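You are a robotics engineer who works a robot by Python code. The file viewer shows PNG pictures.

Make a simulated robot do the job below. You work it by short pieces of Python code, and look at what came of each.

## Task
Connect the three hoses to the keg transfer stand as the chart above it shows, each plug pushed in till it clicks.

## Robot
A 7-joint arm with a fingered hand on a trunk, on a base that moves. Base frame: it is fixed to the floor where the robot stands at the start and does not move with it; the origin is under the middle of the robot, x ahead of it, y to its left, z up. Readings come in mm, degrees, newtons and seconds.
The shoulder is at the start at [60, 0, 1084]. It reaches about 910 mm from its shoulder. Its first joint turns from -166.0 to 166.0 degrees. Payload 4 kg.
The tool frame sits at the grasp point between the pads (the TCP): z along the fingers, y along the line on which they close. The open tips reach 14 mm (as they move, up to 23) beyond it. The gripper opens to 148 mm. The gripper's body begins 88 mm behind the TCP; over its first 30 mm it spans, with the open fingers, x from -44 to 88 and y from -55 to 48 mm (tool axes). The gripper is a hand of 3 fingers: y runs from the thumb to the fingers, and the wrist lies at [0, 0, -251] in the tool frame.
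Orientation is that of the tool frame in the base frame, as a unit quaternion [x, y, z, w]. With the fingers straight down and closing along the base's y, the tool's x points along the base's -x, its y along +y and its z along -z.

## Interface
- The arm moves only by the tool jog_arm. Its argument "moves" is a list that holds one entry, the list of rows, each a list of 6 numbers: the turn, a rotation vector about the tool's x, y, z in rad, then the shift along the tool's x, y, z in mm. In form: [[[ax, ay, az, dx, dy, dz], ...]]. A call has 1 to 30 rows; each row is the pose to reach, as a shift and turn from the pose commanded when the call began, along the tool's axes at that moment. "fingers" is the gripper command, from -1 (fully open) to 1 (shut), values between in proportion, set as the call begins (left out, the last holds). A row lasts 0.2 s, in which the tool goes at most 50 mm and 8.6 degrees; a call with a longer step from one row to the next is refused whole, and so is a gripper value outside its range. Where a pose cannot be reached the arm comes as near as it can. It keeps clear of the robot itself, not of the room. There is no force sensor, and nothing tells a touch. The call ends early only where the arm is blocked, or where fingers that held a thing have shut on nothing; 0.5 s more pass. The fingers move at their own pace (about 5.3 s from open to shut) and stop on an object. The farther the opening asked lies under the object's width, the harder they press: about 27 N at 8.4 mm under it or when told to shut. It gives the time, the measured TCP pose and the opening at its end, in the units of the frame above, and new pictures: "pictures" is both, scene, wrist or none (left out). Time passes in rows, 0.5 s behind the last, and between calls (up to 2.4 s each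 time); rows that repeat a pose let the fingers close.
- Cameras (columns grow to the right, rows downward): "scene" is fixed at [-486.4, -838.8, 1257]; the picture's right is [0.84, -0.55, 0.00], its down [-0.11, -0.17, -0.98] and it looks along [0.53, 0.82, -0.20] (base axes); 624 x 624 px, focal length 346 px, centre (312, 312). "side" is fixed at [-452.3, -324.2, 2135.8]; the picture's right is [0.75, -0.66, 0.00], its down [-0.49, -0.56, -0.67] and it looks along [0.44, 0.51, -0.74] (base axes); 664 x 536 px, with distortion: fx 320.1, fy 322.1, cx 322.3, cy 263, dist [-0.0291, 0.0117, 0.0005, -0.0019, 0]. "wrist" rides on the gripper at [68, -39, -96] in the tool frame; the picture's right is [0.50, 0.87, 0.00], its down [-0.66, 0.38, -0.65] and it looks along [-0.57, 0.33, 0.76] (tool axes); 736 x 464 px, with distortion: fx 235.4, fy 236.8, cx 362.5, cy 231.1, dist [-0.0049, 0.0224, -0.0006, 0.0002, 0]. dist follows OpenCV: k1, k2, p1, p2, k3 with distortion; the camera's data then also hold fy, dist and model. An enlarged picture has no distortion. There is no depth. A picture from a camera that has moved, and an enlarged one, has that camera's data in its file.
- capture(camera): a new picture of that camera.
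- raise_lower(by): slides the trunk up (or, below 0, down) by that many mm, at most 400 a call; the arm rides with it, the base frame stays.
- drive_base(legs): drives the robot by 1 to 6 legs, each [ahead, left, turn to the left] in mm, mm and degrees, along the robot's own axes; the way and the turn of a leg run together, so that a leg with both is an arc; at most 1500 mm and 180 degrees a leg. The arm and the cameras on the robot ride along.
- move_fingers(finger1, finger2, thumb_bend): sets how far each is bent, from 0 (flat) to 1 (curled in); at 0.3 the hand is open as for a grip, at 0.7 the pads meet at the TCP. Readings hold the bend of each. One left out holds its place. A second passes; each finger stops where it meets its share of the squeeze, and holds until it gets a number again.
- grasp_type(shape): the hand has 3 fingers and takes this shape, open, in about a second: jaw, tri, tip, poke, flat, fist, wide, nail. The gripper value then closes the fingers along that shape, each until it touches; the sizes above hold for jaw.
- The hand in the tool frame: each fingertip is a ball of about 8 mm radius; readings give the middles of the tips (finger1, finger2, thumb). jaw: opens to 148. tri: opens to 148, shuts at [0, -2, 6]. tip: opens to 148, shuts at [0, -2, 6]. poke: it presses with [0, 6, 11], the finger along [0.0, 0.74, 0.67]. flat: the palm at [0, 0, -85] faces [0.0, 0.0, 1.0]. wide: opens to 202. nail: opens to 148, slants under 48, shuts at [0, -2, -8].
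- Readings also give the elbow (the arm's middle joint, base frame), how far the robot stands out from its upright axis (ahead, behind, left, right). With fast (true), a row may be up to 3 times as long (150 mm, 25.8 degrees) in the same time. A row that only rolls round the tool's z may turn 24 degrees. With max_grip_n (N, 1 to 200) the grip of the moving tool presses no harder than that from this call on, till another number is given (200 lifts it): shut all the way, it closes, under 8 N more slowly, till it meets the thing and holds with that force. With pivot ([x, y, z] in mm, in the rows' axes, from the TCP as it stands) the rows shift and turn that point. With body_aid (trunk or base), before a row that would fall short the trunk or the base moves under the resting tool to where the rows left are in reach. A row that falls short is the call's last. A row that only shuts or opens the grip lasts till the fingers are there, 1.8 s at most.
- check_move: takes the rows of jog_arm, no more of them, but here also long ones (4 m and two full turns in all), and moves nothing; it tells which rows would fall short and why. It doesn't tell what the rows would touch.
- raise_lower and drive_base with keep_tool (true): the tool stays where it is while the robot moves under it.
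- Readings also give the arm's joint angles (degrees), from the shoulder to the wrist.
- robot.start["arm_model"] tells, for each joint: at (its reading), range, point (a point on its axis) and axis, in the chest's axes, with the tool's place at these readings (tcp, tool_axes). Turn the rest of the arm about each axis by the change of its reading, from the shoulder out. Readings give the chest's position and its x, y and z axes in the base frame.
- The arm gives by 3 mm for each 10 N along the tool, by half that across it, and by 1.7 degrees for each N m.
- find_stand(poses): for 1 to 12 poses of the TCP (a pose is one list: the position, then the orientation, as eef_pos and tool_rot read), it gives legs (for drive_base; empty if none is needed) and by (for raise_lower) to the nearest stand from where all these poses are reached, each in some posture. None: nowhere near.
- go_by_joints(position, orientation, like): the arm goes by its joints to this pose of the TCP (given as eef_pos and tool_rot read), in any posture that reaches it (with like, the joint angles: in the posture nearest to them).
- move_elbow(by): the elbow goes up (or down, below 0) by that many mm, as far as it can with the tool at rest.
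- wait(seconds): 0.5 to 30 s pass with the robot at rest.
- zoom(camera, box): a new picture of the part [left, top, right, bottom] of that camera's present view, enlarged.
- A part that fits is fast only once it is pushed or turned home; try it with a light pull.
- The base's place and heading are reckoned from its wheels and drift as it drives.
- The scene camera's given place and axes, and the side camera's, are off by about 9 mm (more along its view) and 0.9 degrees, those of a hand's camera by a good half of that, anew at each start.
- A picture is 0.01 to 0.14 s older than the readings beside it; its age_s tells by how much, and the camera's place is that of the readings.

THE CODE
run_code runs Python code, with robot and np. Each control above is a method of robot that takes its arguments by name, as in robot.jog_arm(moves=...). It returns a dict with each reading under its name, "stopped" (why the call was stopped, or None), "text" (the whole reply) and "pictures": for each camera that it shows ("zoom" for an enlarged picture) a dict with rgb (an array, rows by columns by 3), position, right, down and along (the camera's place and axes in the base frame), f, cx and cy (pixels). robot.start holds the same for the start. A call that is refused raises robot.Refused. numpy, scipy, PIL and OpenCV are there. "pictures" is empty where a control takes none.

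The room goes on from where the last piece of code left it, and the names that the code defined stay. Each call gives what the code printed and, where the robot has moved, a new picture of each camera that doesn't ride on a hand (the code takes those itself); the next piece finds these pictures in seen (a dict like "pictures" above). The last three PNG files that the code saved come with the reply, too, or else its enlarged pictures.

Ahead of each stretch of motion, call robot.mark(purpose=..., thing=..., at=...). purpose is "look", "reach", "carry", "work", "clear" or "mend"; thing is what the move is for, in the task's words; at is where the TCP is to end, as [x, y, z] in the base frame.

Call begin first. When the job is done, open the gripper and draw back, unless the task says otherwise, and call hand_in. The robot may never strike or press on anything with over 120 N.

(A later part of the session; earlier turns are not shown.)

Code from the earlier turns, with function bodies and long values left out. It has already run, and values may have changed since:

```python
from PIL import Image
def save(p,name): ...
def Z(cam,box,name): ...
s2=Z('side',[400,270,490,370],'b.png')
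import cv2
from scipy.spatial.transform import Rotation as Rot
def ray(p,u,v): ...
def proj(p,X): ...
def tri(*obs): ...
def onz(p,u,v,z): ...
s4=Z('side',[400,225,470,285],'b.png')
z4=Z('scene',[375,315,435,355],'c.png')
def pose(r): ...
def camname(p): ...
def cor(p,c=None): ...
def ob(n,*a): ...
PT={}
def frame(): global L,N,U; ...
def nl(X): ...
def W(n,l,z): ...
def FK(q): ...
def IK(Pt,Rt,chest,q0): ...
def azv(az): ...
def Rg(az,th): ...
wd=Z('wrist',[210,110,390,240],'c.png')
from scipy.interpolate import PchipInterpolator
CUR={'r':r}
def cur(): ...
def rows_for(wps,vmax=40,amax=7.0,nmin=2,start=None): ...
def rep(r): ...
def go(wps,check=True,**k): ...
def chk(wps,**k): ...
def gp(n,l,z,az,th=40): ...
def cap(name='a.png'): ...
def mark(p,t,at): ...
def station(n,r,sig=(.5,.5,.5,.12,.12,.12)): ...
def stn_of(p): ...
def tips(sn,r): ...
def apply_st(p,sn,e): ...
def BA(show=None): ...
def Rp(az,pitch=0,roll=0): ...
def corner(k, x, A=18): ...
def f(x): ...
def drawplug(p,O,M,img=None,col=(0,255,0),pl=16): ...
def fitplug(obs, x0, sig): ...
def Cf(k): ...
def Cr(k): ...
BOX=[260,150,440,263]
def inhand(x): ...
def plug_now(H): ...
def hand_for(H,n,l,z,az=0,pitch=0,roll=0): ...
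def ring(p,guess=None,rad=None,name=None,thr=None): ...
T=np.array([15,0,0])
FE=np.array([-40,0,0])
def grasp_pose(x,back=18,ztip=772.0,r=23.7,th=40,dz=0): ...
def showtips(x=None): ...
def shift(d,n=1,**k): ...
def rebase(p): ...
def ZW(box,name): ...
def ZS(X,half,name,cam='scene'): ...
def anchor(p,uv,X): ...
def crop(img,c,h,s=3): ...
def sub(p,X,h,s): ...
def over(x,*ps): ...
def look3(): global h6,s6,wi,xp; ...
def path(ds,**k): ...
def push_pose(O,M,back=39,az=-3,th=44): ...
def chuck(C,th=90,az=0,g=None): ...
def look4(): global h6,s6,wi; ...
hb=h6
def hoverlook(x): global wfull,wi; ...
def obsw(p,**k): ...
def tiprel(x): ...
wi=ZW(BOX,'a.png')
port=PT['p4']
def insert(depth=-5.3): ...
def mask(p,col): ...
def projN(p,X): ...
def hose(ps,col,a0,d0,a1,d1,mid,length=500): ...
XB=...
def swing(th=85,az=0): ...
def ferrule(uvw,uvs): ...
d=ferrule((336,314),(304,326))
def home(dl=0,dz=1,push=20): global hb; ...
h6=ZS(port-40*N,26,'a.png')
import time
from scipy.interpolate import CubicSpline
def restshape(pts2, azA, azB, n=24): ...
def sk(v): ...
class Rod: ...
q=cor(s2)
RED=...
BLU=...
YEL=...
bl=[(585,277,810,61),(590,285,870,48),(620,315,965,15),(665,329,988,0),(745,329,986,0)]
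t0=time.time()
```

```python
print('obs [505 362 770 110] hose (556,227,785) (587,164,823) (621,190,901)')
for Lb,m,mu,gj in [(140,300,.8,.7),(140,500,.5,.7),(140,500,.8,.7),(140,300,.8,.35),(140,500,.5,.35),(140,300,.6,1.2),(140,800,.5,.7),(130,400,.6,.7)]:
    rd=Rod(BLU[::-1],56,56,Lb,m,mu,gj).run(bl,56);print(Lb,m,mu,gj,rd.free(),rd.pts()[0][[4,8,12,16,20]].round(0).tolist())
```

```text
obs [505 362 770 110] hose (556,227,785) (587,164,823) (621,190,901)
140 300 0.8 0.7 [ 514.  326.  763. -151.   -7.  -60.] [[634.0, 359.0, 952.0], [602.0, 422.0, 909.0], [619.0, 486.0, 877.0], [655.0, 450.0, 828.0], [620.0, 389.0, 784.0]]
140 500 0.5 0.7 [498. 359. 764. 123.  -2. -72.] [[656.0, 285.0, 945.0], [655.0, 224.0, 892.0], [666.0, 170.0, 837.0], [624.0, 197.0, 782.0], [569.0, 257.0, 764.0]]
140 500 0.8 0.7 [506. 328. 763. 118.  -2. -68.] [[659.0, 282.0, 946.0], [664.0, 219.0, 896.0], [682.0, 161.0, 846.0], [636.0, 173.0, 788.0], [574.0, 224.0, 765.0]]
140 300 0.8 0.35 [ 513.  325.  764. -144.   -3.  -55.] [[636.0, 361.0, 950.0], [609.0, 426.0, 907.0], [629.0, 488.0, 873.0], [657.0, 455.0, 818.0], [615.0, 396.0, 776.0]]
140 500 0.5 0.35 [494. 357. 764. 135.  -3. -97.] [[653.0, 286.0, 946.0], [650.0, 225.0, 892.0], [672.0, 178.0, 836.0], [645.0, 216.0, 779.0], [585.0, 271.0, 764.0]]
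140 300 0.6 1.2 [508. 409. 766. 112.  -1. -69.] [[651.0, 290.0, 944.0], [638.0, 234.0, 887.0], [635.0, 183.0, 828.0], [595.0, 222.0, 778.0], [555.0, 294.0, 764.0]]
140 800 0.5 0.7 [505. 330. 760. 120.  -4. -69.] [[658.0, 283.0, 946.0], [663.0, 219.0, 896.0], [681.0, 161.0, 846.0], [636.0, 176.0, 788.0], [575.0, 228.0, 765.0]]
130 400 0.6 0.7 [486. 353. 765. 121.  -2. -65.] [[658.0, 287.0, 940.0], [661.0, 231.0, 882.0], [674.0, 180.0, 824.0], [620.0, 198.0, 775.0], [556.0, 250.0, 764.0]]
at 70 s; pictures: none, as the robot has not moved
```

```python
XBn=np.array([nl(v) for v in XB]);XBn[:,0]+=np.linspace(6,0,len(XBn))
def loop(l1,l0):
    Y=XBn.copy();Y[:,1]=l0+(Y[:,1]-329)*(l1-l0)/130+np.sin(np.linspace(0,np.pi,len(Y)))*8;return Y
LO={'blue':XBn,'yellow':loop(618,518),'red':loop(778,678)}
def handsph(f,th=38):
    a=np.radians(f[3]);t=np.radians(th);F=np.array([np.cos(a),np.sin(a),0]);Lf=np.cross(U,F);C=np.array(f[:3])-18*F+11*U
    ax=-F*np.sin(t)+U*np.cos(t);e=F*np.cos(t)+U*np.sin(t)
    S=[(C+s*ax,r) for s,r in[(110,44),(140,38),(175,32),(215,42),(251,47)]]+[(C+96*ax+39*e+68*Lf,24),(C+82*e-6*ax,10),(C+66*e+48*ax,12)]
    S+=[(C+48*ax-26*e+sg*45*Lf,13) for sg in(1,-1)]
    return S
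def clear(f,X,th=38): return round(min(np.linalg.norm(X-c,axis=1).min()-r-4 for c,r in handsph(f,th)))
PAR=[(140,450,.5,1.),(140,300,.6,1.2),(135,500,.7,.7)]
def trial(shape,a,b,wps,loops,name=None):
    im=np.full((700,900,3),255,'uint8')
    def px(X): return np.c_[(1050-X[:,1]),(850-X[:,0])].astype('int32')
    for k in loops: cv2.polylines(im,[px(LO[k])],False,(0,0,255),2)
    cv2.polylines(im,[px(np.array([[557,526],[657,526],[657,716],[557,716]]))],True,(90,90,90),1)
    for n_ in(347,712): cv2.line(im,(0,850-n_),(900,850-n_),(0,0,0),1)
    for p,col in zip(PAR,[(255,0,0),(0,160,0),(200,0,200)]):
        log=[];rd=Rod(shape,a,b,*p).run(wps,a,log);f=rd.free();X=rd.pts()[0]
        dmin={k:round(min(np.linalg.norm(Y[:,None]-LO[k][None],axis=2).min() for Y in log)) for k in loops}
        print('  free',f,'hand clr',{k:clear(f,LO[k]) for k in loops},'own',clear(f,X[:-3]),'keg',round(712-max(c[0]+r for c,r in handsph(f))),'hose-loop',dmin,'n range',round(min(Y[-1,0] for Y in log)),round(max(Y[8:,0].max() for Y in log)))
        cv2.polylines(im,[px(X)],False,col,2);cv2.polylines(im,[px(np.array([Y[-1] for Y in log]))],False,col,1)
    if name: Image.fromarray(im).save(name)
print('red rB->p1 direct')
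trial(RED[::-1],170,170,[(410,478,800,170),(440,560,860,130),(520,660,940,60),(630,678,985,5),(745,678,986,0)],['blue'],'a.png')
print('red rB->p0 direct')
trial(RED[::-1],170,170,[(410,478,800,170),(440,600,860,130),(520,750,940,60),(630,778,985,5),(745,778,986,0)],['blue'],'b.png')
print('yellow yB->p2')
trial(YEL[::-1],50,50,[(525,870,810,50),(540,780,900,35),(600,640,980,5),(665,618,988,0),(745,618,986,0)],['blue'],'c.png')
print('yellow yA->p3')
trial(YEL,50,50,[(587,820,810,50),(570,700,900,35),(600,540,1000,5),(665,518,990,0),(745,518,986,0)],['blue'])
print('yellow yA->p2')
trial(YEL,50,50,[(587,820,810,50),(570,740,900,35),(600,640,990,5),(665,618,990,0),(745,618,986,0)],['blue'])
```

```text
red rB->p1 direct
  free [ 399.  424.  764. -132.   -6.  -81.] hand clr {'blue': 22} own 34 keg 151 hose-loop {'blue': 78} n range 380 658
  free [ 394.  437.  765. -134.   -5.  -78.] hand clr {'blue': 31} own 34 keg 151 hose-loop {'blue': 77} n range 375 658
  free [ 405.  408.  764. -131.   -6.  -84.] hand clr {'blue': 10} own 34 keg 147 hose-loop {'blue': 79} n range 390 658
red rB->p0 direct
  free [ 410.  513.  764. -129.   -6.  -82.] hand clr {'blue': 74} own 33 keg 146 hose-loop {'blue': 89} n range 391 658
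  free [ 404.  525.  765. -131.   -5.  -78.] hand clr {'blue': 85} own 34 keg 148 hose-loop {'blue': 88} n range 388 658
  free [ 423.  490.  763. -125.   -6.  -96.] hand clr {'blue': 52} own 34 keg 143 hose-loop {'blue': 89} n range 394 658
yellow yB->p2
  free [583. 820. 763.  94.  -6.  71.] hand clr {'blue': 149} own 2 keg 66 hose-loop {'blue': 157} n range 583 591
  free [583. 818. 765.  95.  -6.  73.] hand clr {'blue': 147} own -1 keg 65 hose-loop {'blue': 159} n range 583 592
  free [584. 823. 763.  86.  -7.  72.] hand clr {'blue': 159} own 24 keg 75 hose-loop {'blue': 152} n range 584 588
yellow yA->p3
  free [513. 825. 764. 104. -10. -64.] hand clr {'blue': 171} own 35 keg 110 hose-loop {'blue': 59} n range 512 594
  free [509. 811. 766. 104.  -9. -66.] hand clr {'blue': 159} own 37 keg 114 hose-loop {'blue': 59} n range 507 594
  free [520. 855. 764. 103. -11. -64.] hand clr {'blue': 197} own 34 keg 106 hose-loop {'blue': 59} n range 519 598
yellow yA->p2
  free [522. 872. 764.  97.  -9. -55.] hand clr {'blue': 215} own 33 keg 122 hose-loop {'blue': 159} n range 522 594
  free [520. 872. 766.  97.  -9. -59.] hand clr {'blue': 216} own 37 keg 124 hose-loop {'blue': 159} n range 520 594
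  free [522. 874. 763.  93.  -8. -44.] hand clr {'blue': 220} own 32 keg 129 hose-loop {'blue': 159} n range 522 595
at 70 s; pictures: a.png, b.png, c.png
```

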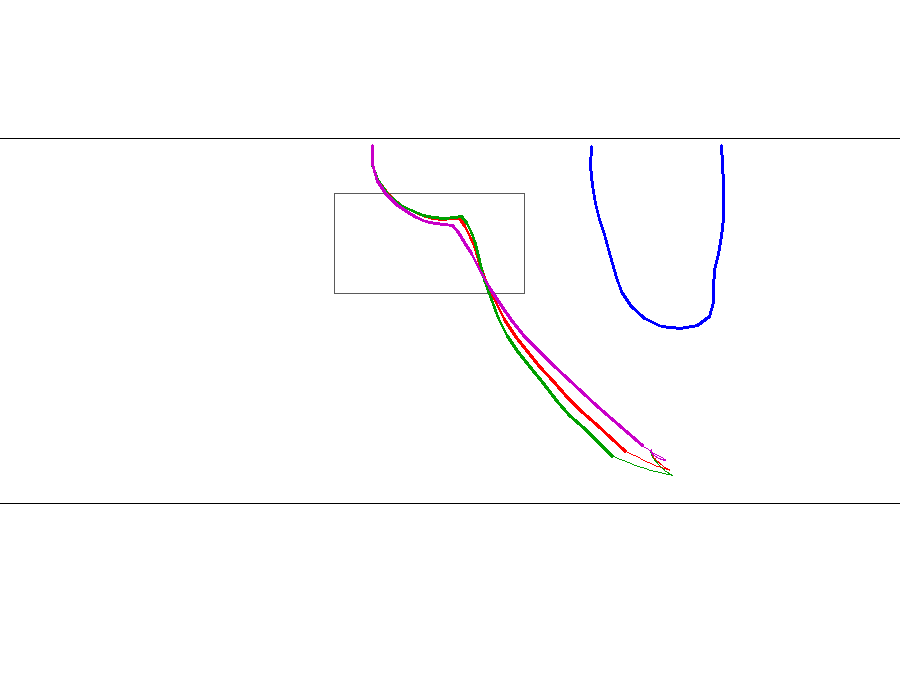

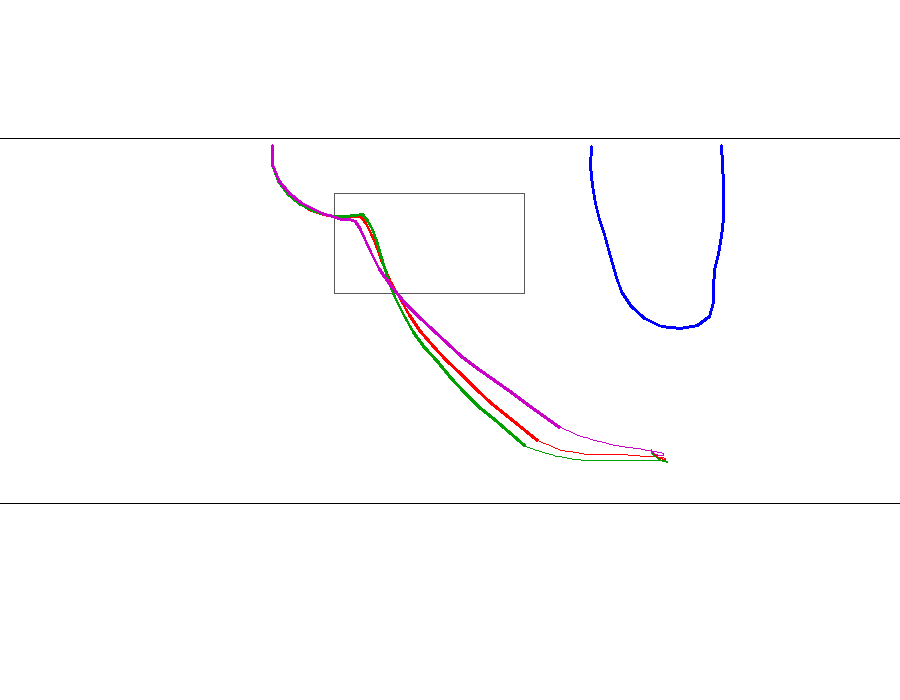

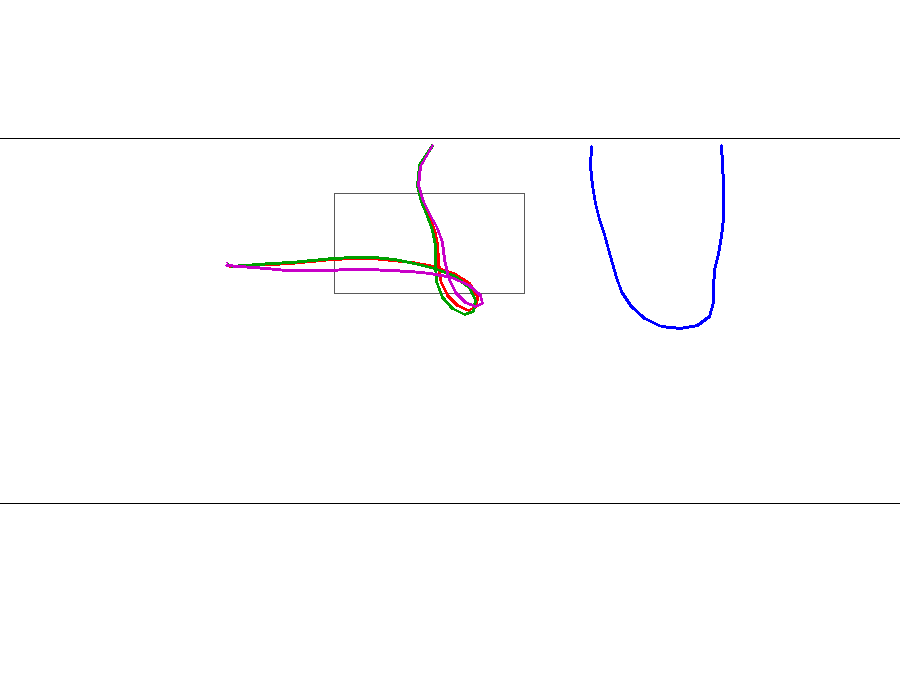

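```python
print('rB pick clr',{k:clear([408,477,769,170],LO[k],37) for k in('blue','yellow')})
print('red rB->p0')
trial(RED[::-1],170,170,[(405,480,795,170),(400,620,830,140),(440,780,900,85),(560,820,975,25),(660,778,988,0),(745,778,986,0)],['blue','yellow'],'a.png')
print('red rB->p1 with overshoot')
trial(RED[::-1],170,170,[(405,480,795,170),(400,640,830,140),(450,900,900,85),(560,800,975,25),(660,678,988,0),(745,678,986,0)],['blue','yellow'])
q=wd
x=fitplug([(wd,T,(289,380)),(wd,FE,(292,327)),(s4,T,(276,130)),(s4,FE,(244,178)),(z4,T,(484,258)),(z4,FE,(437,281))],[587,820,769.3,50,0,0],[20,20,.5,10,.5,1])
```

```text
rB pick clr {'blue': 4, 'yellow': 37}
red rB->p0
  free [ 407.  515.  764. -130.   -6.  -83.] hand clr {'blue': 76, 'yellow': 13} own 34 keg 147 hose-loop {'blue': 104, 'yellow': 56} n range 392 658
  free [ 399.  531.  765. -132.   -5.  -79.] hand clr {'blue': 91, 'yellow': 24} own 34 keg 151 hose-loop {'blue': 104, 'yellow': 56} n range 386 658
  free [ 417.  496.  764. -126.   -6.  -99.] hand clr {'blue': 59, 'yellow': 5} own 33 keg 147 hose-loop {'blue': 104, 'yellow': 57} n range 395 658
red rB->p1 with overshoot
  free [ 399.  438.  764. -129.   -6.  -97.] hand clr {'blue': 29, 'yellow': 16} own 33 keg 157 hose-loop {'blue': 104, 'yellow': 32} n range 393 658
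  free [ 396.  450.  765. -130.   -6.  -97.] hand clr {'blue': 37, 'yellow': 17} own 34 keg 158 hose-loop {'blue': 104, 'yellow': 30} n range 390 658
  free [ 402.  418.  763. -128.   -6.  -98.] hand clr {'blue': 18, 'yellow': 11} own 33 keg 157 hose-loop {'blue': 104, 'yellow': 34} n range 395 658
fit [585.93 820.6  768.98  50.88   0.08   0.  ] sd [0.48 0.74 0.4  0.79 0.44 1.  ] res [-1.83  2.06 -2.08 -1.67 -0.35 -0.55  0.85 -1.57 -0.68  0.69 -1.91 -0.17]
at 70 s; pictures: a.png
```

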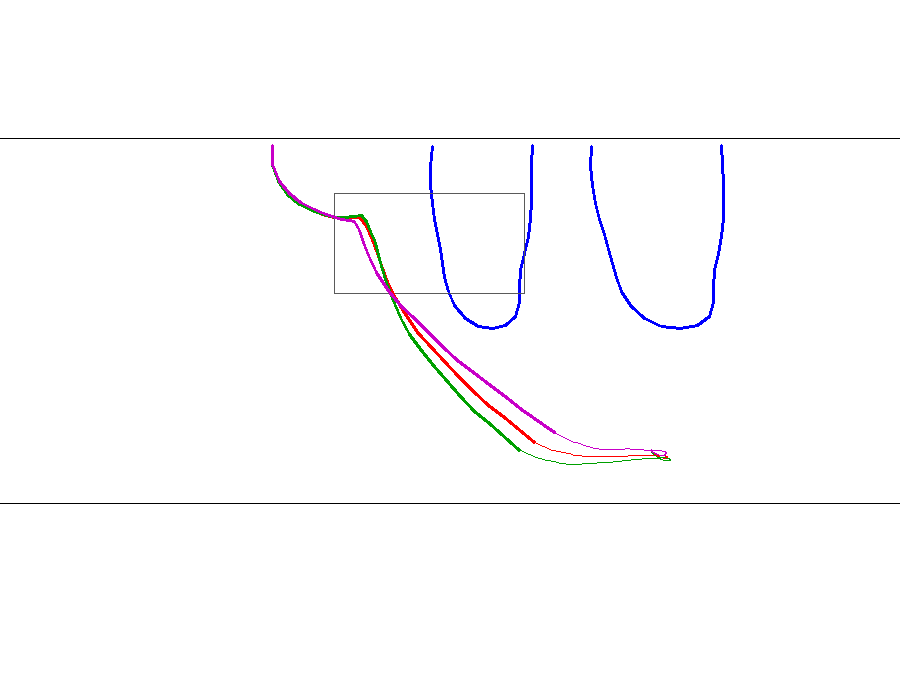

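```python
def release(thing):
    mark('clear',thing,port-90*N+40*U);rep(robot.move_fingers(finger1=0.3,finger2=0.612,thumb_bend=0.612))
def gochk(wps,**k):
    kk={a:b for a,b in k.items() if a in('vmax','amax')}
    rows=rows_for(wps,**kk);c=robot.check_move(moves=[rows]);print(len(rows),c['text'])
    assert c['text'].startswith('every row')
    r=go(wps,**k);print('elbow',nl(np.array(r['elbow'])));return r
release('blue plug in FILTER OUT')
hov=grasp_pose(x,ztip=769.9,dz=17)
wps=[chuck(W(675,462,1025),76,0),gp(610,600,980,18,55),gp(574,780,860,45,41),hov]
mark('reach','yellow hose plug',grasp_pose(x,ztip=769.9)[0])
r=gochk(wps)
BOX4=[250,135,430,248]
wi=ZW(BOX4,'a.png');h8=ZS(W(x[0],x[1],775),22,'b.png')
```

```text
t 70.9 stop None tcp [697.65 460.3  985.  ] az -1.34 tilt 85.36 roll -0.12 
 q [-44.4, 56.8, -96.4, 127.4, 157.8, 45.2, -46.4] bend [0.42, 0.61, 0.61] tips [[51.1, 29.1, 11.9], [-20.9, 12.9, 6.1], [-1.0, -24.3, 5.4]] trunk 882.8
15 every row is in reach
fingertips at the last pose, as now bent (base frame): [[995.0, 323.0, 828.0], [945.0, 287.0, 788.0], [933.0, 329.0, 787.0]]
15 rows
t 74.5 stop None tcp [576.48 808.37 799.1 ] az 50.4 tilt 39.88 roll -0.23 
 q [-46.8, 43.0, -61.7, 101.6, 86.6, 40.5, -13.2] bend [0.3, 0.61, 0.61] tips [[71.7, 41.3, 5.7], [-20.8, 12.7, 5.0], [-1.0, -24.3, 5.4]] trunk 882.4
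elbow [ 180.23  626.5  1117.5 ]
at 75 s; pictures: scene, side, a.png, b.png
```

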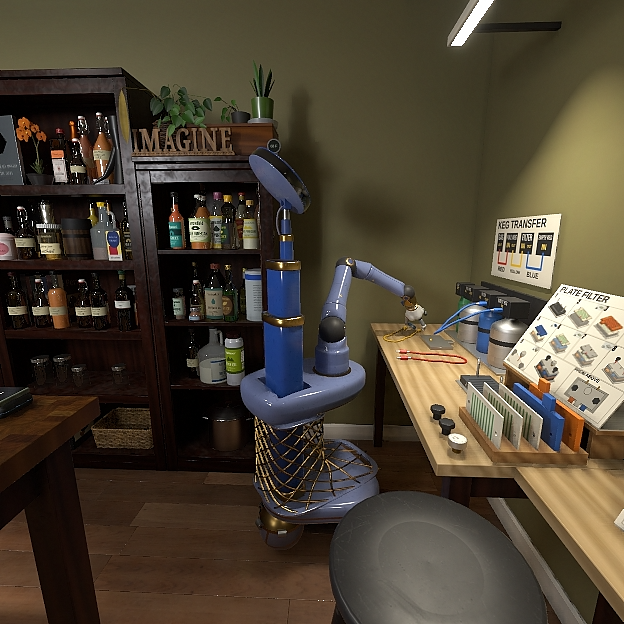

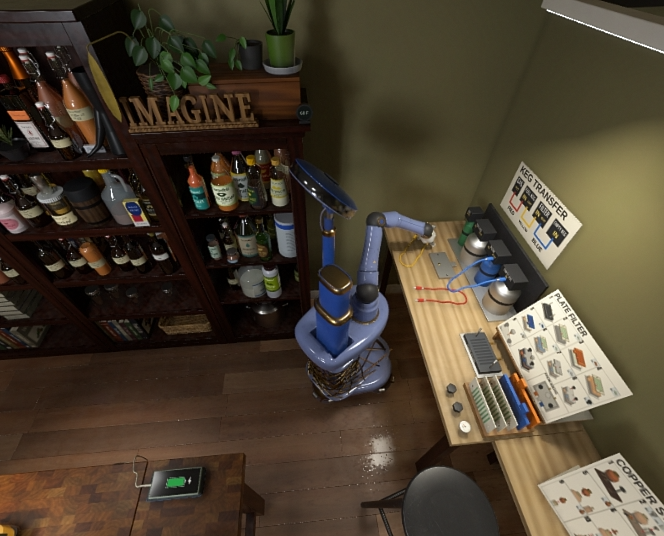

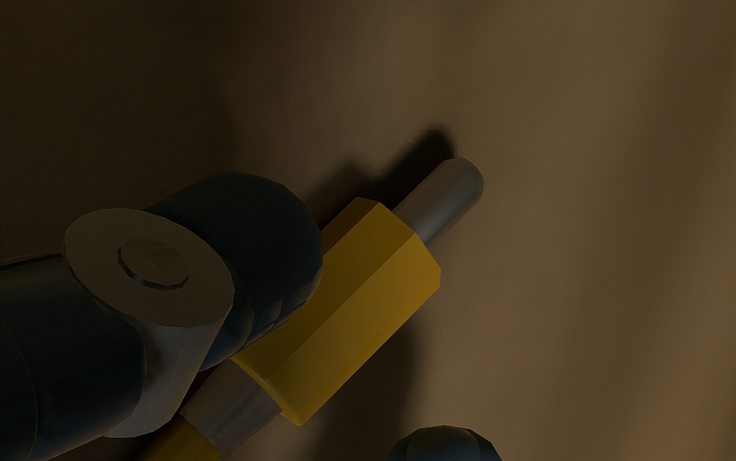

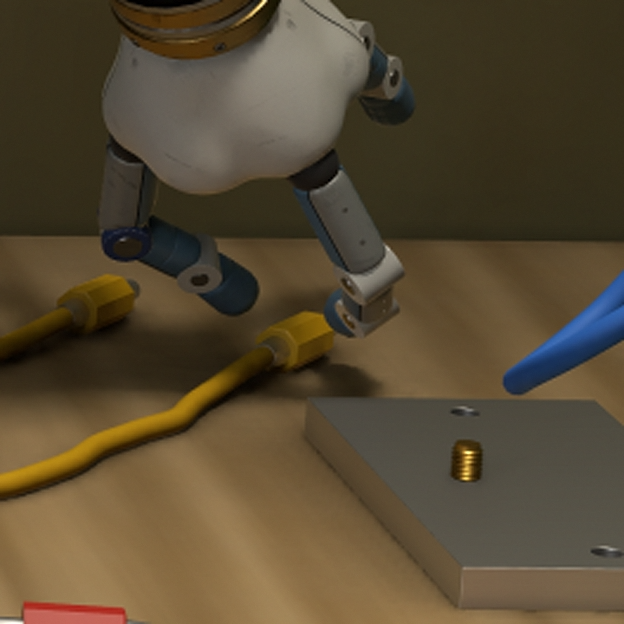

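```python
x=fitplug(obsw(wi,f2=(358,196),f1=(381,202),f0=(416,233),fm1=(441,266),fm2=(440,286),rm2=(300,426),r0=(265,383),T=(467,174)),np.r_[x[:2],769.4,x[3:]],[5,5,.7,5,.5,1])
tiprel(x)
def down_and_pinch(ztip=769.6,th=40):
    global wi,h8
    go([grasp_pose(x,ztip=ztip,dz=8,th=th),grasp_pose(x,ztip=ztip,th=th)],vmax=7);tiprel(x)
    P,R=cur();m=np.mean([Rp(x[3],x[4]).T@(P+R@np.array(t)-W(*x[:3])) for t in CUR['r']['fingertips'][1:]],0)
    if abs(m[1])<2 and -2.5<m[2]<1.4:
        rep(robot.move_fingers(finger2=0.7,thumb_bend=0.66));tiprel(x)
    else: print('NOT PINCHED',m)
    wi=ZW(BOX,'a.png');h8=ZS(W(x[0],x[1],775),22,'b.png')
down_and_pinch()
```

```text
fit [586.05 821.4  770.26  50.92   0.31   0.74] sd [0.28 0.09 0.46 0.36 0.42 0.69] res [-0.97 -0.17 -1.04 -0.35 -0.09 -0.42 -0.08  2.24 -0.04 -0.15  1.95 -0.33  0.21 -1.68 -0.26  0.92]
tip fwd,left,up [-21.91 -22.11  17.55]
tip fwd,left,up [-22.46  19.84  16.55]
3 rows
t 75.4 stop None tcp [576.38 810.53 782.3 ] az 51.16 tilt 40.28 roll 0.13 
 q [-45.6, 44.0, -59.5, 102.3, 90.1, 39.3, -17.1] bend [0.3, 0.61, 0.61] tips [[71.7, 41.3, 5.7], [-20.8, 12.7, 5.0], [-1.0, -24.3, 5.4]] trunk 882.4
tip fwd,left,up [-20.14 -20.78   0.84]
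tip fwd,left,up [-21.01  21.15  -0.43]
t 76.6 stop None tcp [576.54 810.15 782.7 ] az 51.16 tilt 40.28 roll 0.13 
 q [-45.6, 44.0, -59.5, 102.3, 90.1, 39.2, -17.0] bend [0.3, 0.64, 0.67] tips [[71.7, 41.3, 5.7], [-11.7, 9.2, 9.9], [0.6, -15.7, 7.5]] trunk 882.1
tip fwd,left,up [-12.51 -13.55   1.41]
tip fwd,left,up [-15.49  14.16   2.03]
at 77 s; pictures: scene, side, a.png, b.png
```

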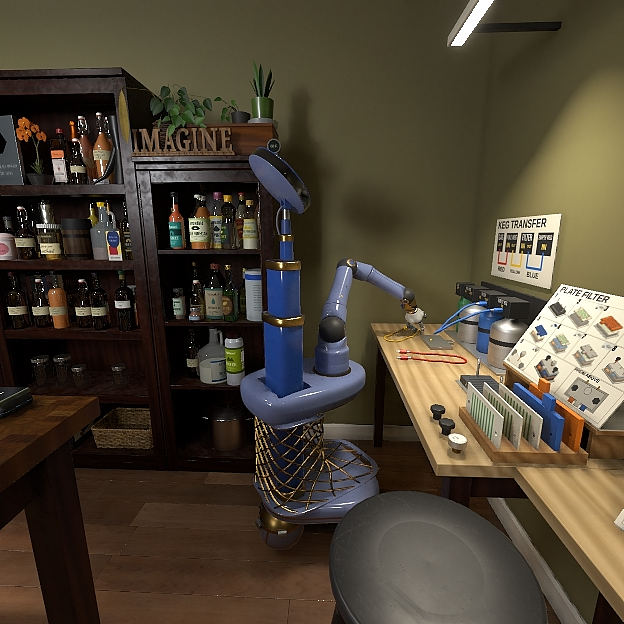

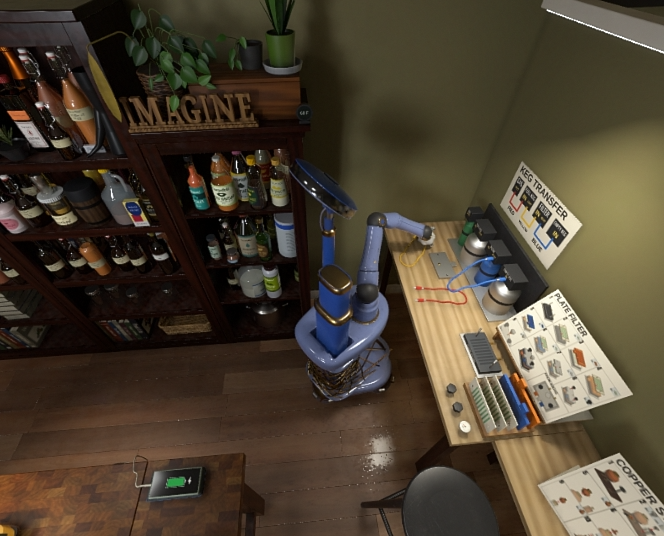

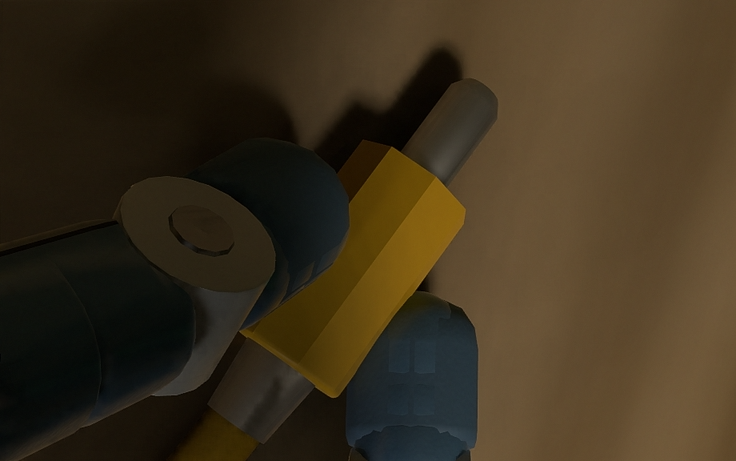

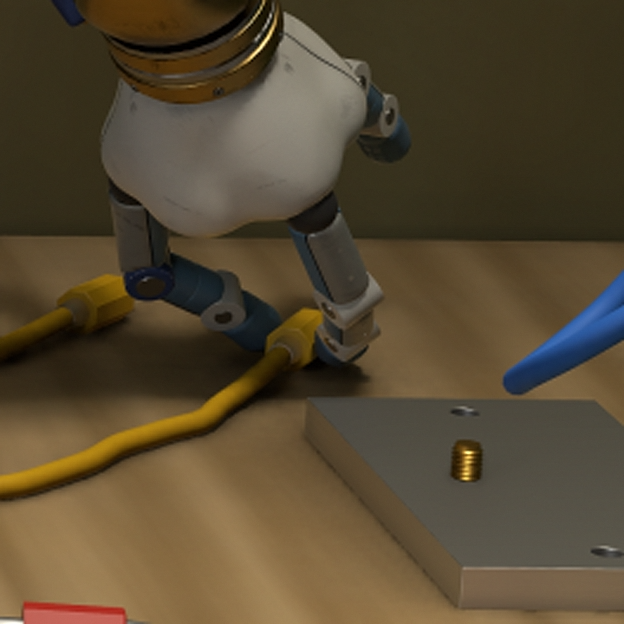

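```python
x=fitplug(obsw(wi,f2=(363,140),f1=(392,146),f0=(436,176),fm1=(466,210),rm1=(334,397),T=(475,97),FE=(235,424)),x,[5,5,2,10,5,20])
tiprel(x);H=inhand(x)
port=PT['p3'];pn=nl(port);print(pn)
ro=x[5]
wps=[hand_for(H,x[0],x[1],810,x[3],x[4],ro),hand_for(H,570,700,905,38,0,ro),hand_for(H,605,545,985,6,0,ro),hand_for(H,668,pn[1],989,0,0,ro),hand_for(H,pn[0]-25,pn[1],pn[2]+1,0,-2,ro)]
mark('carry','yellow hose plug to FILTER IN',wps[-1][0])
r=gochk(wps,vmax=30,amax=7);look3()
```

```text
fit [585.25 825.1  769.53  60.34  -0.49   3.1 ] sd [0.28 0.1  0.41 0.53 0.75 1.26] res [-0.98 -0.63 -0.1   0.87  0.59  1.16 -0.2  -0.16 -0.23 -3.36  1.15 -0.22 -0.17  2.41]
tip fwd,left,up [-17.41 -13.84   1.92]
tip fwd,left,up [-15.82  13.98   2.54]
[744.92 518.78 986.05]
19 every row is in reach
fingertips at the last pose, as now bent (base frame): [[923.0, -47.0, 1048.0], [867.0, -10.0, 990.0], [885.0, 12.0, 990.0]]
19 rows
t 80.8 stop None tcp [703.11 519.48 999.8 ] az -8.8 tilt 38.44 roll 0.61 
 q [-32.9, 46.5, -93.4, 79.3, 51.1, 61.5, 53.0] bend [0.3, 0.64, 0.67] tips [[71.7, 41.3, 5.7], [-13.6, 8.4, 11.3], [0.6, -15.7, 7.5]] trunk 884.4
elbow [ 239.57  604.63 1118.2 ]
pred [-24.95   0.49   0.02] [-0.01 -2.38  2.92]
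at 82 s; pictures: scene, side, a.png, b.png, c.png
```

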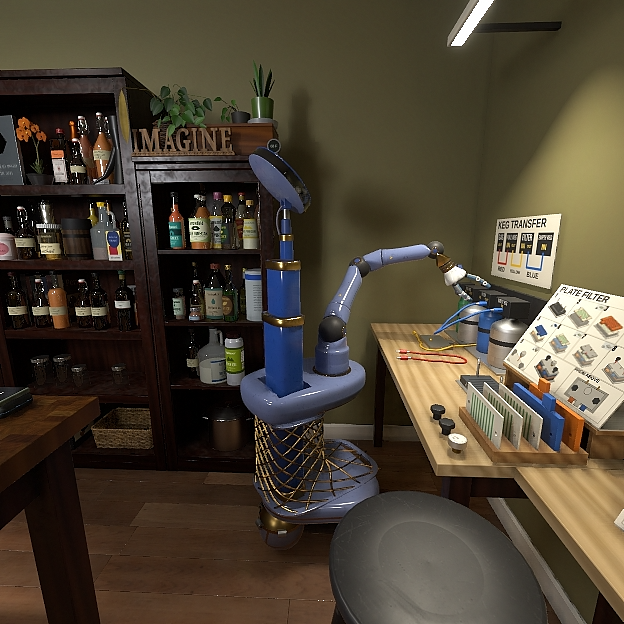

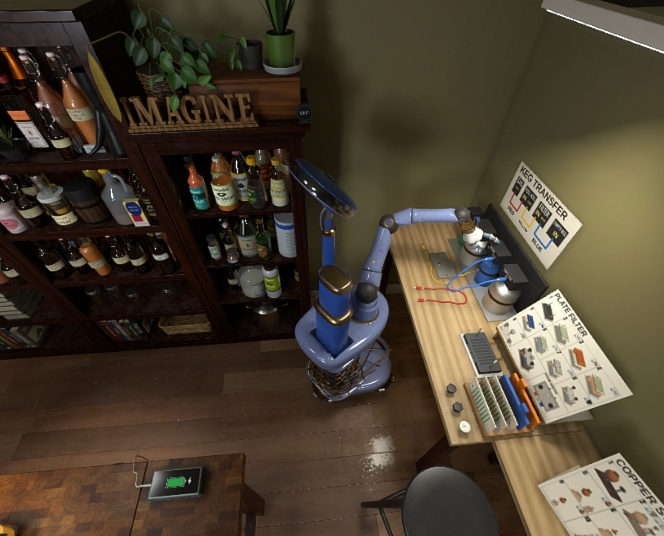

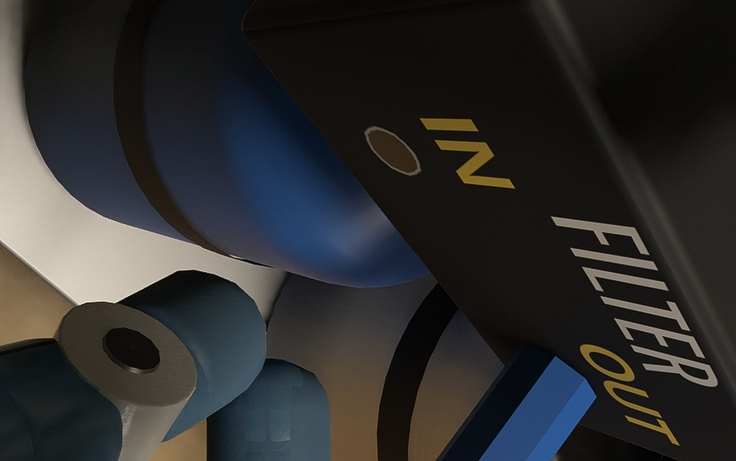

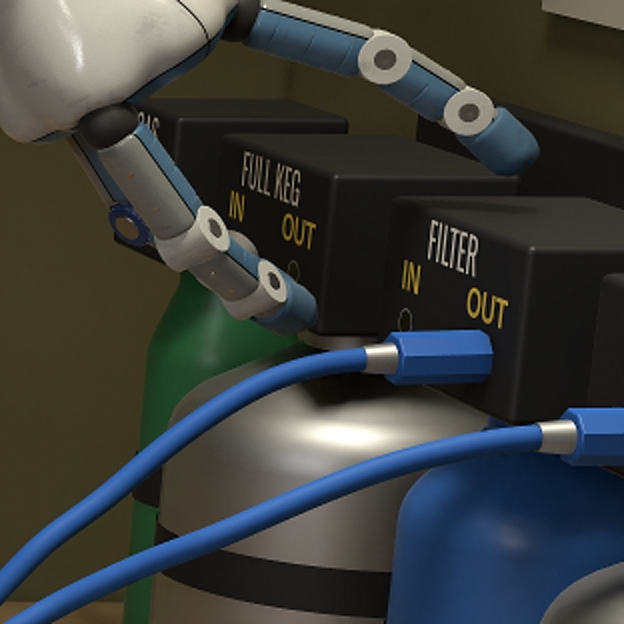

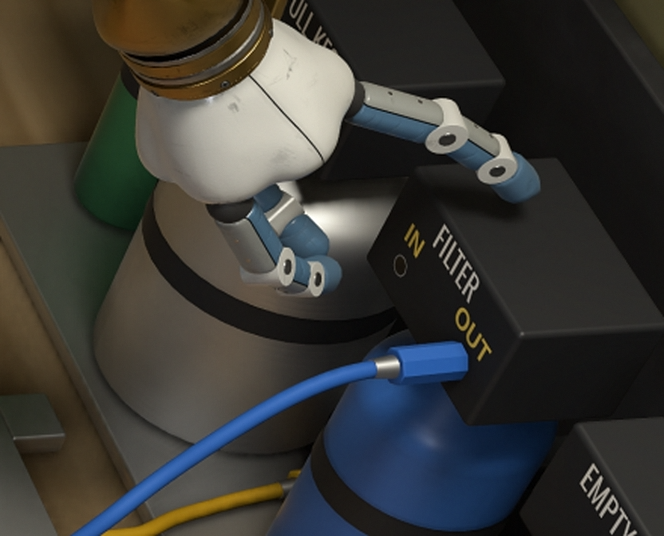

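```python
ha=Z('scene',[400,300,490,375],'a.png');sa=Z('side',[410,230,500,302],'b.png');wfull=rebase(cap('c.png'))
```

```text
at 82 s; pictures: a.png, b.png, c.png
```

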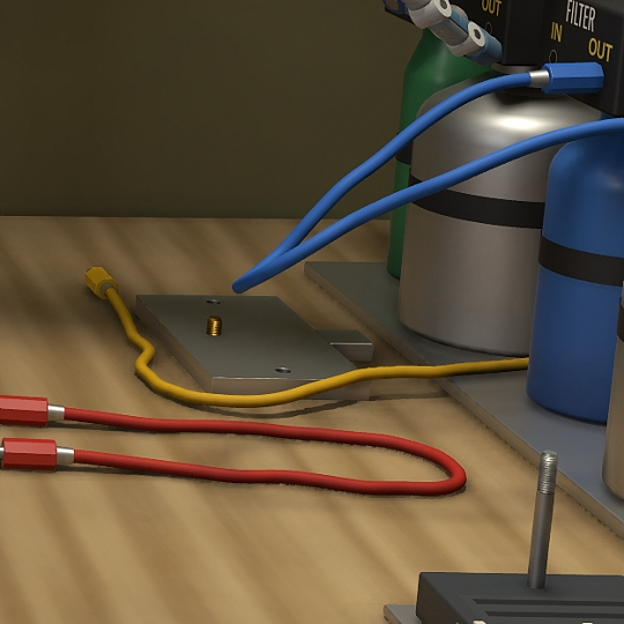

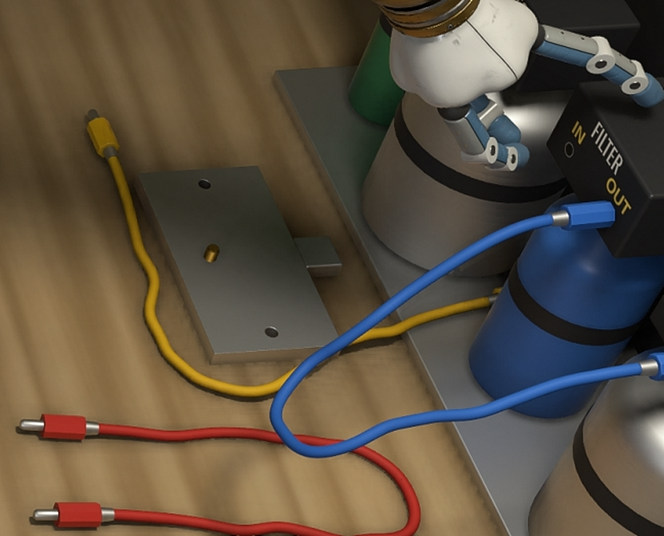

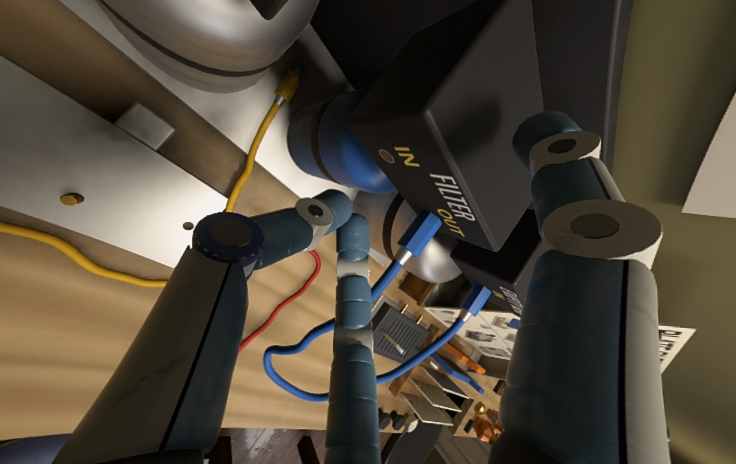

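```python
print('plate holes',nl(onz(cor(sa),205,184,774)),nl(PT['h1']),nl(onz(cor(sa),271,332,774)),nl(PT['h2']))
YN=[nl(onz(cor(sa),*p,z))[:2] for p,z in [((113,160),769),((128,210),765),((140,255),765),((154,282),765),((151,315),765),((172,357),765),((210,384),765),((255,391),765),((295,376),768),((350,340),775),((395,331),775),((425,317),775),((488,301),777)]]
print(np.array(YN).round(0).tolist())
def mk(p):
    rd=Rod(YEL[::-1],50,50,*p);l2,R2,X2=restshape(YN,93,8);print('len',rd.len.sum(),l2.sum()) if p is PAR[0] and not hasattr(mk,'d') else 0;mk.d=1
    rd.R=R2;rd.O=np.r_[X2[0]+40*np.array([np.cos(np.radians(93)),np.sin(np.radians(93))]),769.3];return rd
def torque(s): return s.k*(s.rest[0].inv()*s.R[0].inv()*s.R[1]).as_rotvec()*5.9e-4
def trial2(mkf,az0,wps,loops,name=None):
    im=np.full((700,900,3),255,'uint8')
    def px(X): return np.c_[(1050-X[:,1]),(850-X[:,0])].astype('int32')
    for k in loops: cv2.polylines(im,[px(LO[k])],False,(0,0,255),2)
    cv2.polylines(im,[px(np.array([[557,526],[657,526],[657,716],[557,716]]))],True,(90,90,90),1)
    for n_ in(347,712): cv2.line(im,(0,850-n_),(900,850-n_),(0,0,0),1)
    for p,col in zip(PAR,[(255,0,0),(0,160,0),(200,0,200)]):
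        log=[];rd=mkf(p).run(wps,az0,log);f=rd.free();X=rd.pts()[0]
        dmin={k:round(min(np.linalg.norm(Y[:,None]-LO[k][None],axis=2).min() for Y in log)) for k in loops}
        print('  free',f,'hand clr',{k:clear(f,LO[k]) for k in loops},'own',clear(f,X[:-3]),'keg',round(712-max(c[0]+r for c,r in handsph(f))),'hose-loop',dmin,'zmax',round(max(Y[-1,2] for Y in log)),'tq',torque(rd).round(0))
        cv2.polylines(im,[px(X)],False,col,2);cv2.polylines(im,[px(np.array([Y[-1] for Y in log]))],False,col,1)
    if name: Image.fromarray(im).save(name)
print('prev carries tq',torque(Rod(BLU[::-1],56,56,*PAR[0]).run(bl,56)),torque(Rod(YEL,50,50,*PAR[0]).run([(587,820,810,50),(570,700,900,35),(600,540,1000,5),(665,518,990,0),(720,518,986,0)],50)))
print('A');trial2(mk,93,[(535,800,820,93),(520,700,1050,70),(480,680,1290,50),(470,800,1290,40),(520,720,1100,20),(620,630,995,0),(745,618,986,0)],['blue'],'a.png')
print('B');trial2(mk,93,[(535,800,820,93),(450,750,1000,70),(330,780,1170,50),(480,700,1100,20),(620,630,995,0),(745,618,986,0)],['blue'],'b.png')
print('C');trial2(mk,93,[(535,800,820,93),(480,740,1050,80),(420,820,1270,70),(520,740,1100,30),(620,630,995,0),(745,618,986,0)],['blue'],'c.png')
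```

```text
plate holes [607.12 700.03 774.  ] [606.38 699.81 774.18] [606.3  544.29 774.  ] [606.22 544.04 774.14]
[[544.0, 737.0], [541.0, 686.0], [536.0, 637.0], [538.0, 609.0], [525.0, 576.0], [528.0, 534.0], [548.0, 506.0], [580.0, 496.0], [613.0, 506.0], [663.0, 531.0], [700.0, 536.0], [728.0, 548.0], [781.0, 558.0]]
prev carries tq [-3.77 22.51 16.51] [-3.14 22.8  -6.81]
A
len 586.3132643279897 569.3364411359803
  free [416. 735. 764. 143.  -2.  85.] hand clr {'blue': 147} own 33 keg 111 hose-loop {'blue': 119} zmax 787 tq [-15.  10.   8.]
  free [428. 725. 765. 144.  -2.  84.] hand clr {'blue': 135} own 19 keg 97 hose-loop {'blue': 111} zmax 797 tq [-16.  10.   8.]
  free [399. 722. 764. 142.  -2.  79.] hand clr {'blue': 140} own 38 keg 130 hose-loop {'blue': 109} zmax 781 tq [-12.  10.   9.]
B
  free [433. 652. 764. 159.  -4.  73.] hand clr {'blue': 95} own 1 keg 71 hose-loop {'blue': 58} zmax 777 tq [-14.  11.  12.]
  free [ 387.  600.  766. -147.   -1.   64.] hand clr {'blue': 142} own 37 keg 133 hose-loop {'blue': 136} zmax 779 tq [ -8.  19. -11.]
  free [452. 658. 763. 142.  -4.  72.] hand clr {'blue': 61} own 6 keg 77 hose-loop {'blue': 49} zmax 779 tq [-10.  10.  13.]
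C
  free [427. 723. 764. 144.  -2.  80.] hand clr {'blue': 133} own 22 keg 98 hose-loop {'blue': 107} zmax 779 tq [-15.  11.   9.]
  free [429. 720. 765. 145.  -2.  83.] hand clr {'blue': 131} own 17 keg 95 hose-loop {'blue': 107} zmax 781 tq [-15.  10.   8.]
  free [434. 721. 764. 135.  -2.  75.] hand clr {'blue': 116} own 33 keg 109 hose-loop {'blue': 96} zmax 780 tq [-11.  10.  10.]
at 82 s; pictures: a.png, b.png, c.png
```

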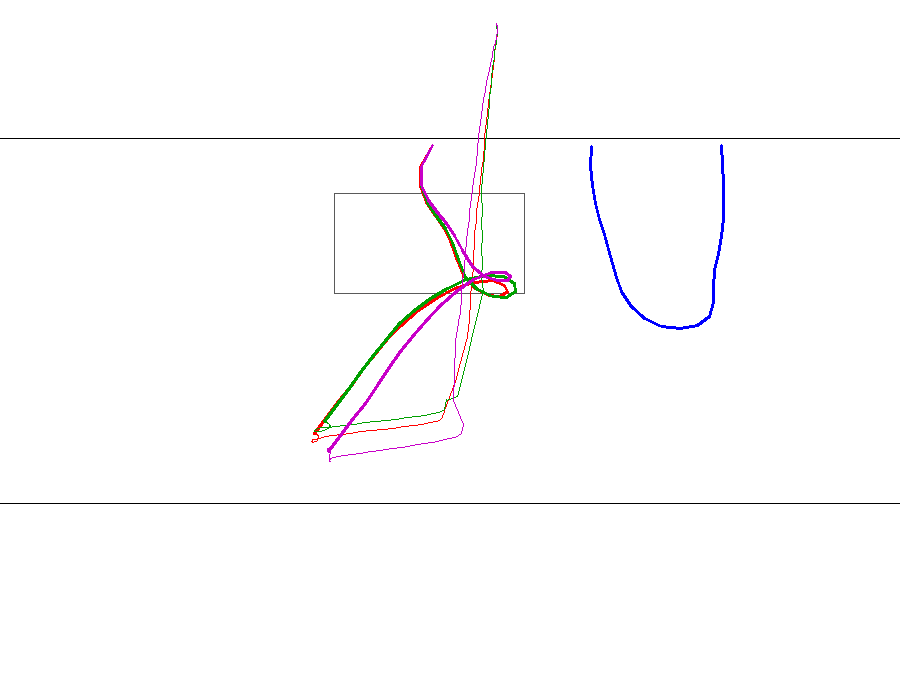

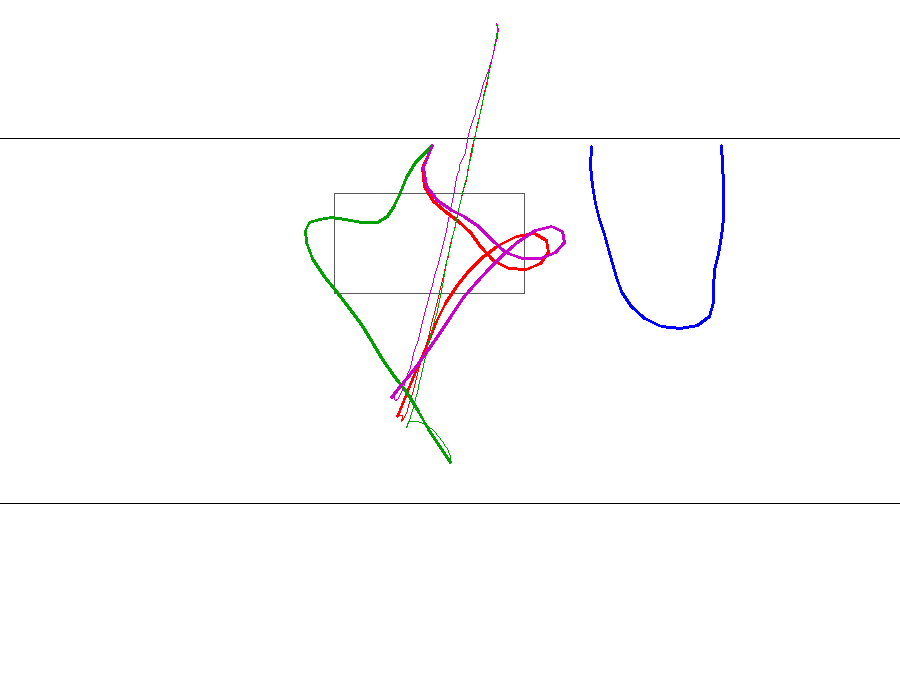

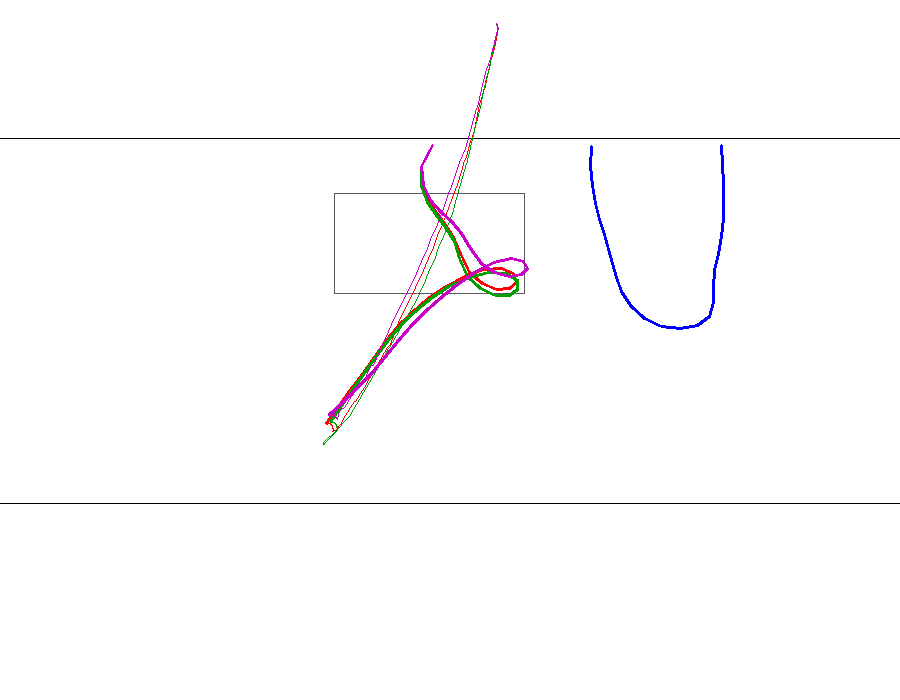

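```python
import inspect,copy
def step(s,O,az,it=12,pitch=0,end=None):
    prev=s.pts()[0];s.O=np.array(O,float);q=s.R.as_quat();q[0]=Rot.from_euler('ZY',[az+180,pitch],degrees=True).as_quat();s.R=Rot.from_quat(q);n=len(s.len)
    for _ in range(it):
        X,e=s.pts();Jb=np.hstack([-sk(v) for v in e]);J=np.kron(np.tril(np.ones((n,n))),np.ones((3,3)))*np.tile(Jb,(n,1))
        ins=np.clip(np.minimum(54-abs(X[:,0]-607),99-abs(X[:,1]-621))/15+.5,0,1)
        pen=761+13*ins+s.rad-X[:,2];kc=60.;act=pen>-0.3
        g=np.zeros((n,3));Wd=np.zeros((n,3));g[:,2]=s.w-kc*np.maximum(pen,0);Wd[:,2]=kc*act
        s.Fn=.6*s.Fn+.4*np.minimum(kc*np.maximum(pen,0),s.w*3+60)
        d=(X-prev)[:,:2];kf=s.mu*s.Fn/np.sqrt((d*d).sum(1)+.3**2);g[:,:2]=kf[:,None]*d;Wd[:,:2]=kf[:,None]
        if end: g[-1]+=500*(X[-1]-end[0]);Wd[-1]+=500
        Hs=J.T@((Wd.ravel()+.05)[:,None]*J);gr=J.T@g.ravel()
        if end: gr[-3:]+=5e6*(s.R[-1]*end[1].inv()).as_rotvec();Hs[-3:,-3:]+=5e6*np.eye(3)
        res=(s.rest.inv()*s.R[:-1].inv()*s.R[1:]).as_rotvec();Ms=s.R.as_matrix()
        for i in range(n-1):
            M=Ms[i+1];Kw=M*s.k@M.T;tq=M@(s.k*res[i]);a=slice(3*i,3*i+3);b=slice(3*i+3,3*i+6)
            gr[b]+=tq;gr[a]-=tq;Hs[a,a]+=Kw;Hs[b,b]+=Kw;Hs[a,b]-=Kw;Hs[b,a]-=Kw
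        dx=np.r_[0,0,0,-np.linalg.solve(Hs[3:,3:],gr[3:])].reshape(-1,3);mx=np.abs(dx).max()
        s.R=Rot.from_rotvec(dx*min(1,.15/mx))*s.R
def samples(K):
    K=np.array([np.r_[k,np.zeros(5-len(k))] for k in K],float);D=np.diff(K,axis=0)
    t=np.r_[0,np.cumsum(np.linalg.norm(D[:,:3],axis=1)/8+abs(D[:,3])/4)];return PchipInterpolator(t,K)(np.linspace(0,t[-1],int(t[-1])+2))
def run(s,wps,az0,log=None):
    s.tq=[]
    for v in samples([np.r_[s.O,az0]]+list(wps)):
        s.step(v[:3],v[3],pitch=v[4]);s.tq.append(torque(s))
        if log is not None: log.append(s.pts()[0])
    s.step(v[:3],v[3],40,pitch=v[4]);return s
Rod.step=step;Rod.run=run
def selfd(X):
    D=np.linalg.norm(X[:,None]-X[None],axis=2);return D[np.triu_indices(len(X),5)].min()
def second(rd,wps,loops=(),azoff=0):
    s=copy.deepcopy(rd);f=s.free();f[3]+=azoff;R0=s.R[-1];sd=[];hc=[];tq=[];lc=[]
    for v in samples([np.r_[f[:4]],np.r_[f[:2],810,f[3]]]+list(wps)):
        s.step(s.O,0,end=(v[:3],Rot.from_euler('z',v[3]-f[3],degrees=True)*R0));X=s.pts()[0];sd.append(selfd(X));hc.append(clear(v,X[:-4]))
        tq.append(s.k*(s.rest[-1].inv()*s.R[-2].inv()*s.R[-1]).as_rotvec()*5.9e-4);lc.append([(clear(v,LO[k]),round(np.linalg.norm(X[:,None]-LO[k][None],axis=2).min())) for k in loops])
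    print('    2nd: self',round(min(sd)),'hand',min(hc),'tq',np.abs(tq).max(0).round(0),'loops',np.min(lc,0).tolist(),X[[3,6,9,12,15,18,21]].round(0).astype(int).tolist())
for l1,l2 in[(618,518),(518,618)]:
  print(l1)
  for p in PAR:
    log=[];rd=mk(p).run([(540,780,820,93),(480,740,1050,80,25),(420,800,1290,65,45),(520,(740+l1)/2,1120,30,20),(620,l1+12,995,0),(745,l1,986,0)],93,log);f=rd.free();X=rd.pts()[0]
    print('  free',f,'blue',clear(f,LO['blue']),'own',clear(f,X[:-3]),'self',round(min(selfd(Y) for Y in log)),'hose-blue',round(min(np.linalg.norm(Y[:,None]-LO['blue'][None],axis=2).min() for Y in log)),'tq',np.abs(rd.tq).max(0).round(0))
    second(rd,[(440,(f[1]+l2)/2-30*(l2<600)+40*(l2>600),930,f[3]*.6),(580,l2+20*(l2>600),1000,15),(670,l2,989,0),(745,l2,986,0)],['blue'])
```

```text
618
  free [473. 710. 763. 138.  -6.  69.] blue 96 own -8 self 80 hose-blue 85 tq [13. 18. 12.]
    2nd: self 10 hand -8 tq [13. 24. 38.] loops [[23, 6]] [[647, 630, 964], [601, 614, 923], [558, 618, 879], [546, 575, 838], [580, 535, 860], [611, 530, 914], [651, 522, 962]]
  free [482. 707. 765. 139.  -5.  68.] blue 93 own -14 self 80 hose-blue 83 tq [14. 18. 12.]
    2nd: self 38 hand -14 tq [15. 27. 40.] loops [[23, 4]] [[647, 630, 964], [600, 614, 924], [558, 618, 879], [546, 576, 838], [581, 536, 859], [612, 530, 914], [651, 522, 961]]
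  free [505. 705. 763. 119.  -6.  69.] blue 62 own -6 self 81 hose-blue 64 tq [ 9. 16. 13.]
    2nd: self 25 hand -6 tq [ 9. 26. 30.] loops [[23, 21]] [[648, 630, 961], [605, 614, 917], [565, 616, 870], [555, 573, 831], [586, 532, 856], [614, 528, 912], [652, 521, 961]]
518
  free [471. 702. 764. 124.  -2.  82.] blue 76 own 31 self 84 hose-blue 59 tq [15. 18. 11.]
    2nd: self 43 hand 31 tq [ 3. 19. 25.] loops [[76, 41]] [[647, 542, 970], [596, 549, 933], [546, 568, 903], [544, 554, 847], [598, 555, 855], [624, 580, 907], [656, 604, 954]]
  free [479. 699. 766. 124.  -2.  83.] blue 70 own 23 self 83 hose-blue 59 tq [16. 18. 10.]
    2nd: self 39 hand 23 tq [ 3. 21. 25.] loops [[70, 38]] [[648, 543, 970], [596, 551, 934], [546, 573, 905], [541, 555, 851], [595, 554, 858], [622, 579, 908], [655, 603, 955]]
  free [490. 704. 764. 111.  -2.  78.] blue 69 own 38 self 84 hose-blue 51 tq [12. 16. 12.]
    2nd: self 55 hand 38 tq [ 3. 15. 23.] loops [[69, 37]] [[648, 539, 967], [599, 542, 926], [550, 558, 892], [556, 553, 834], [609, 562, 846], [629, 584, 901], [657, 605, 952]]
at 82 s; pictures: none, as the robot has not moved
```

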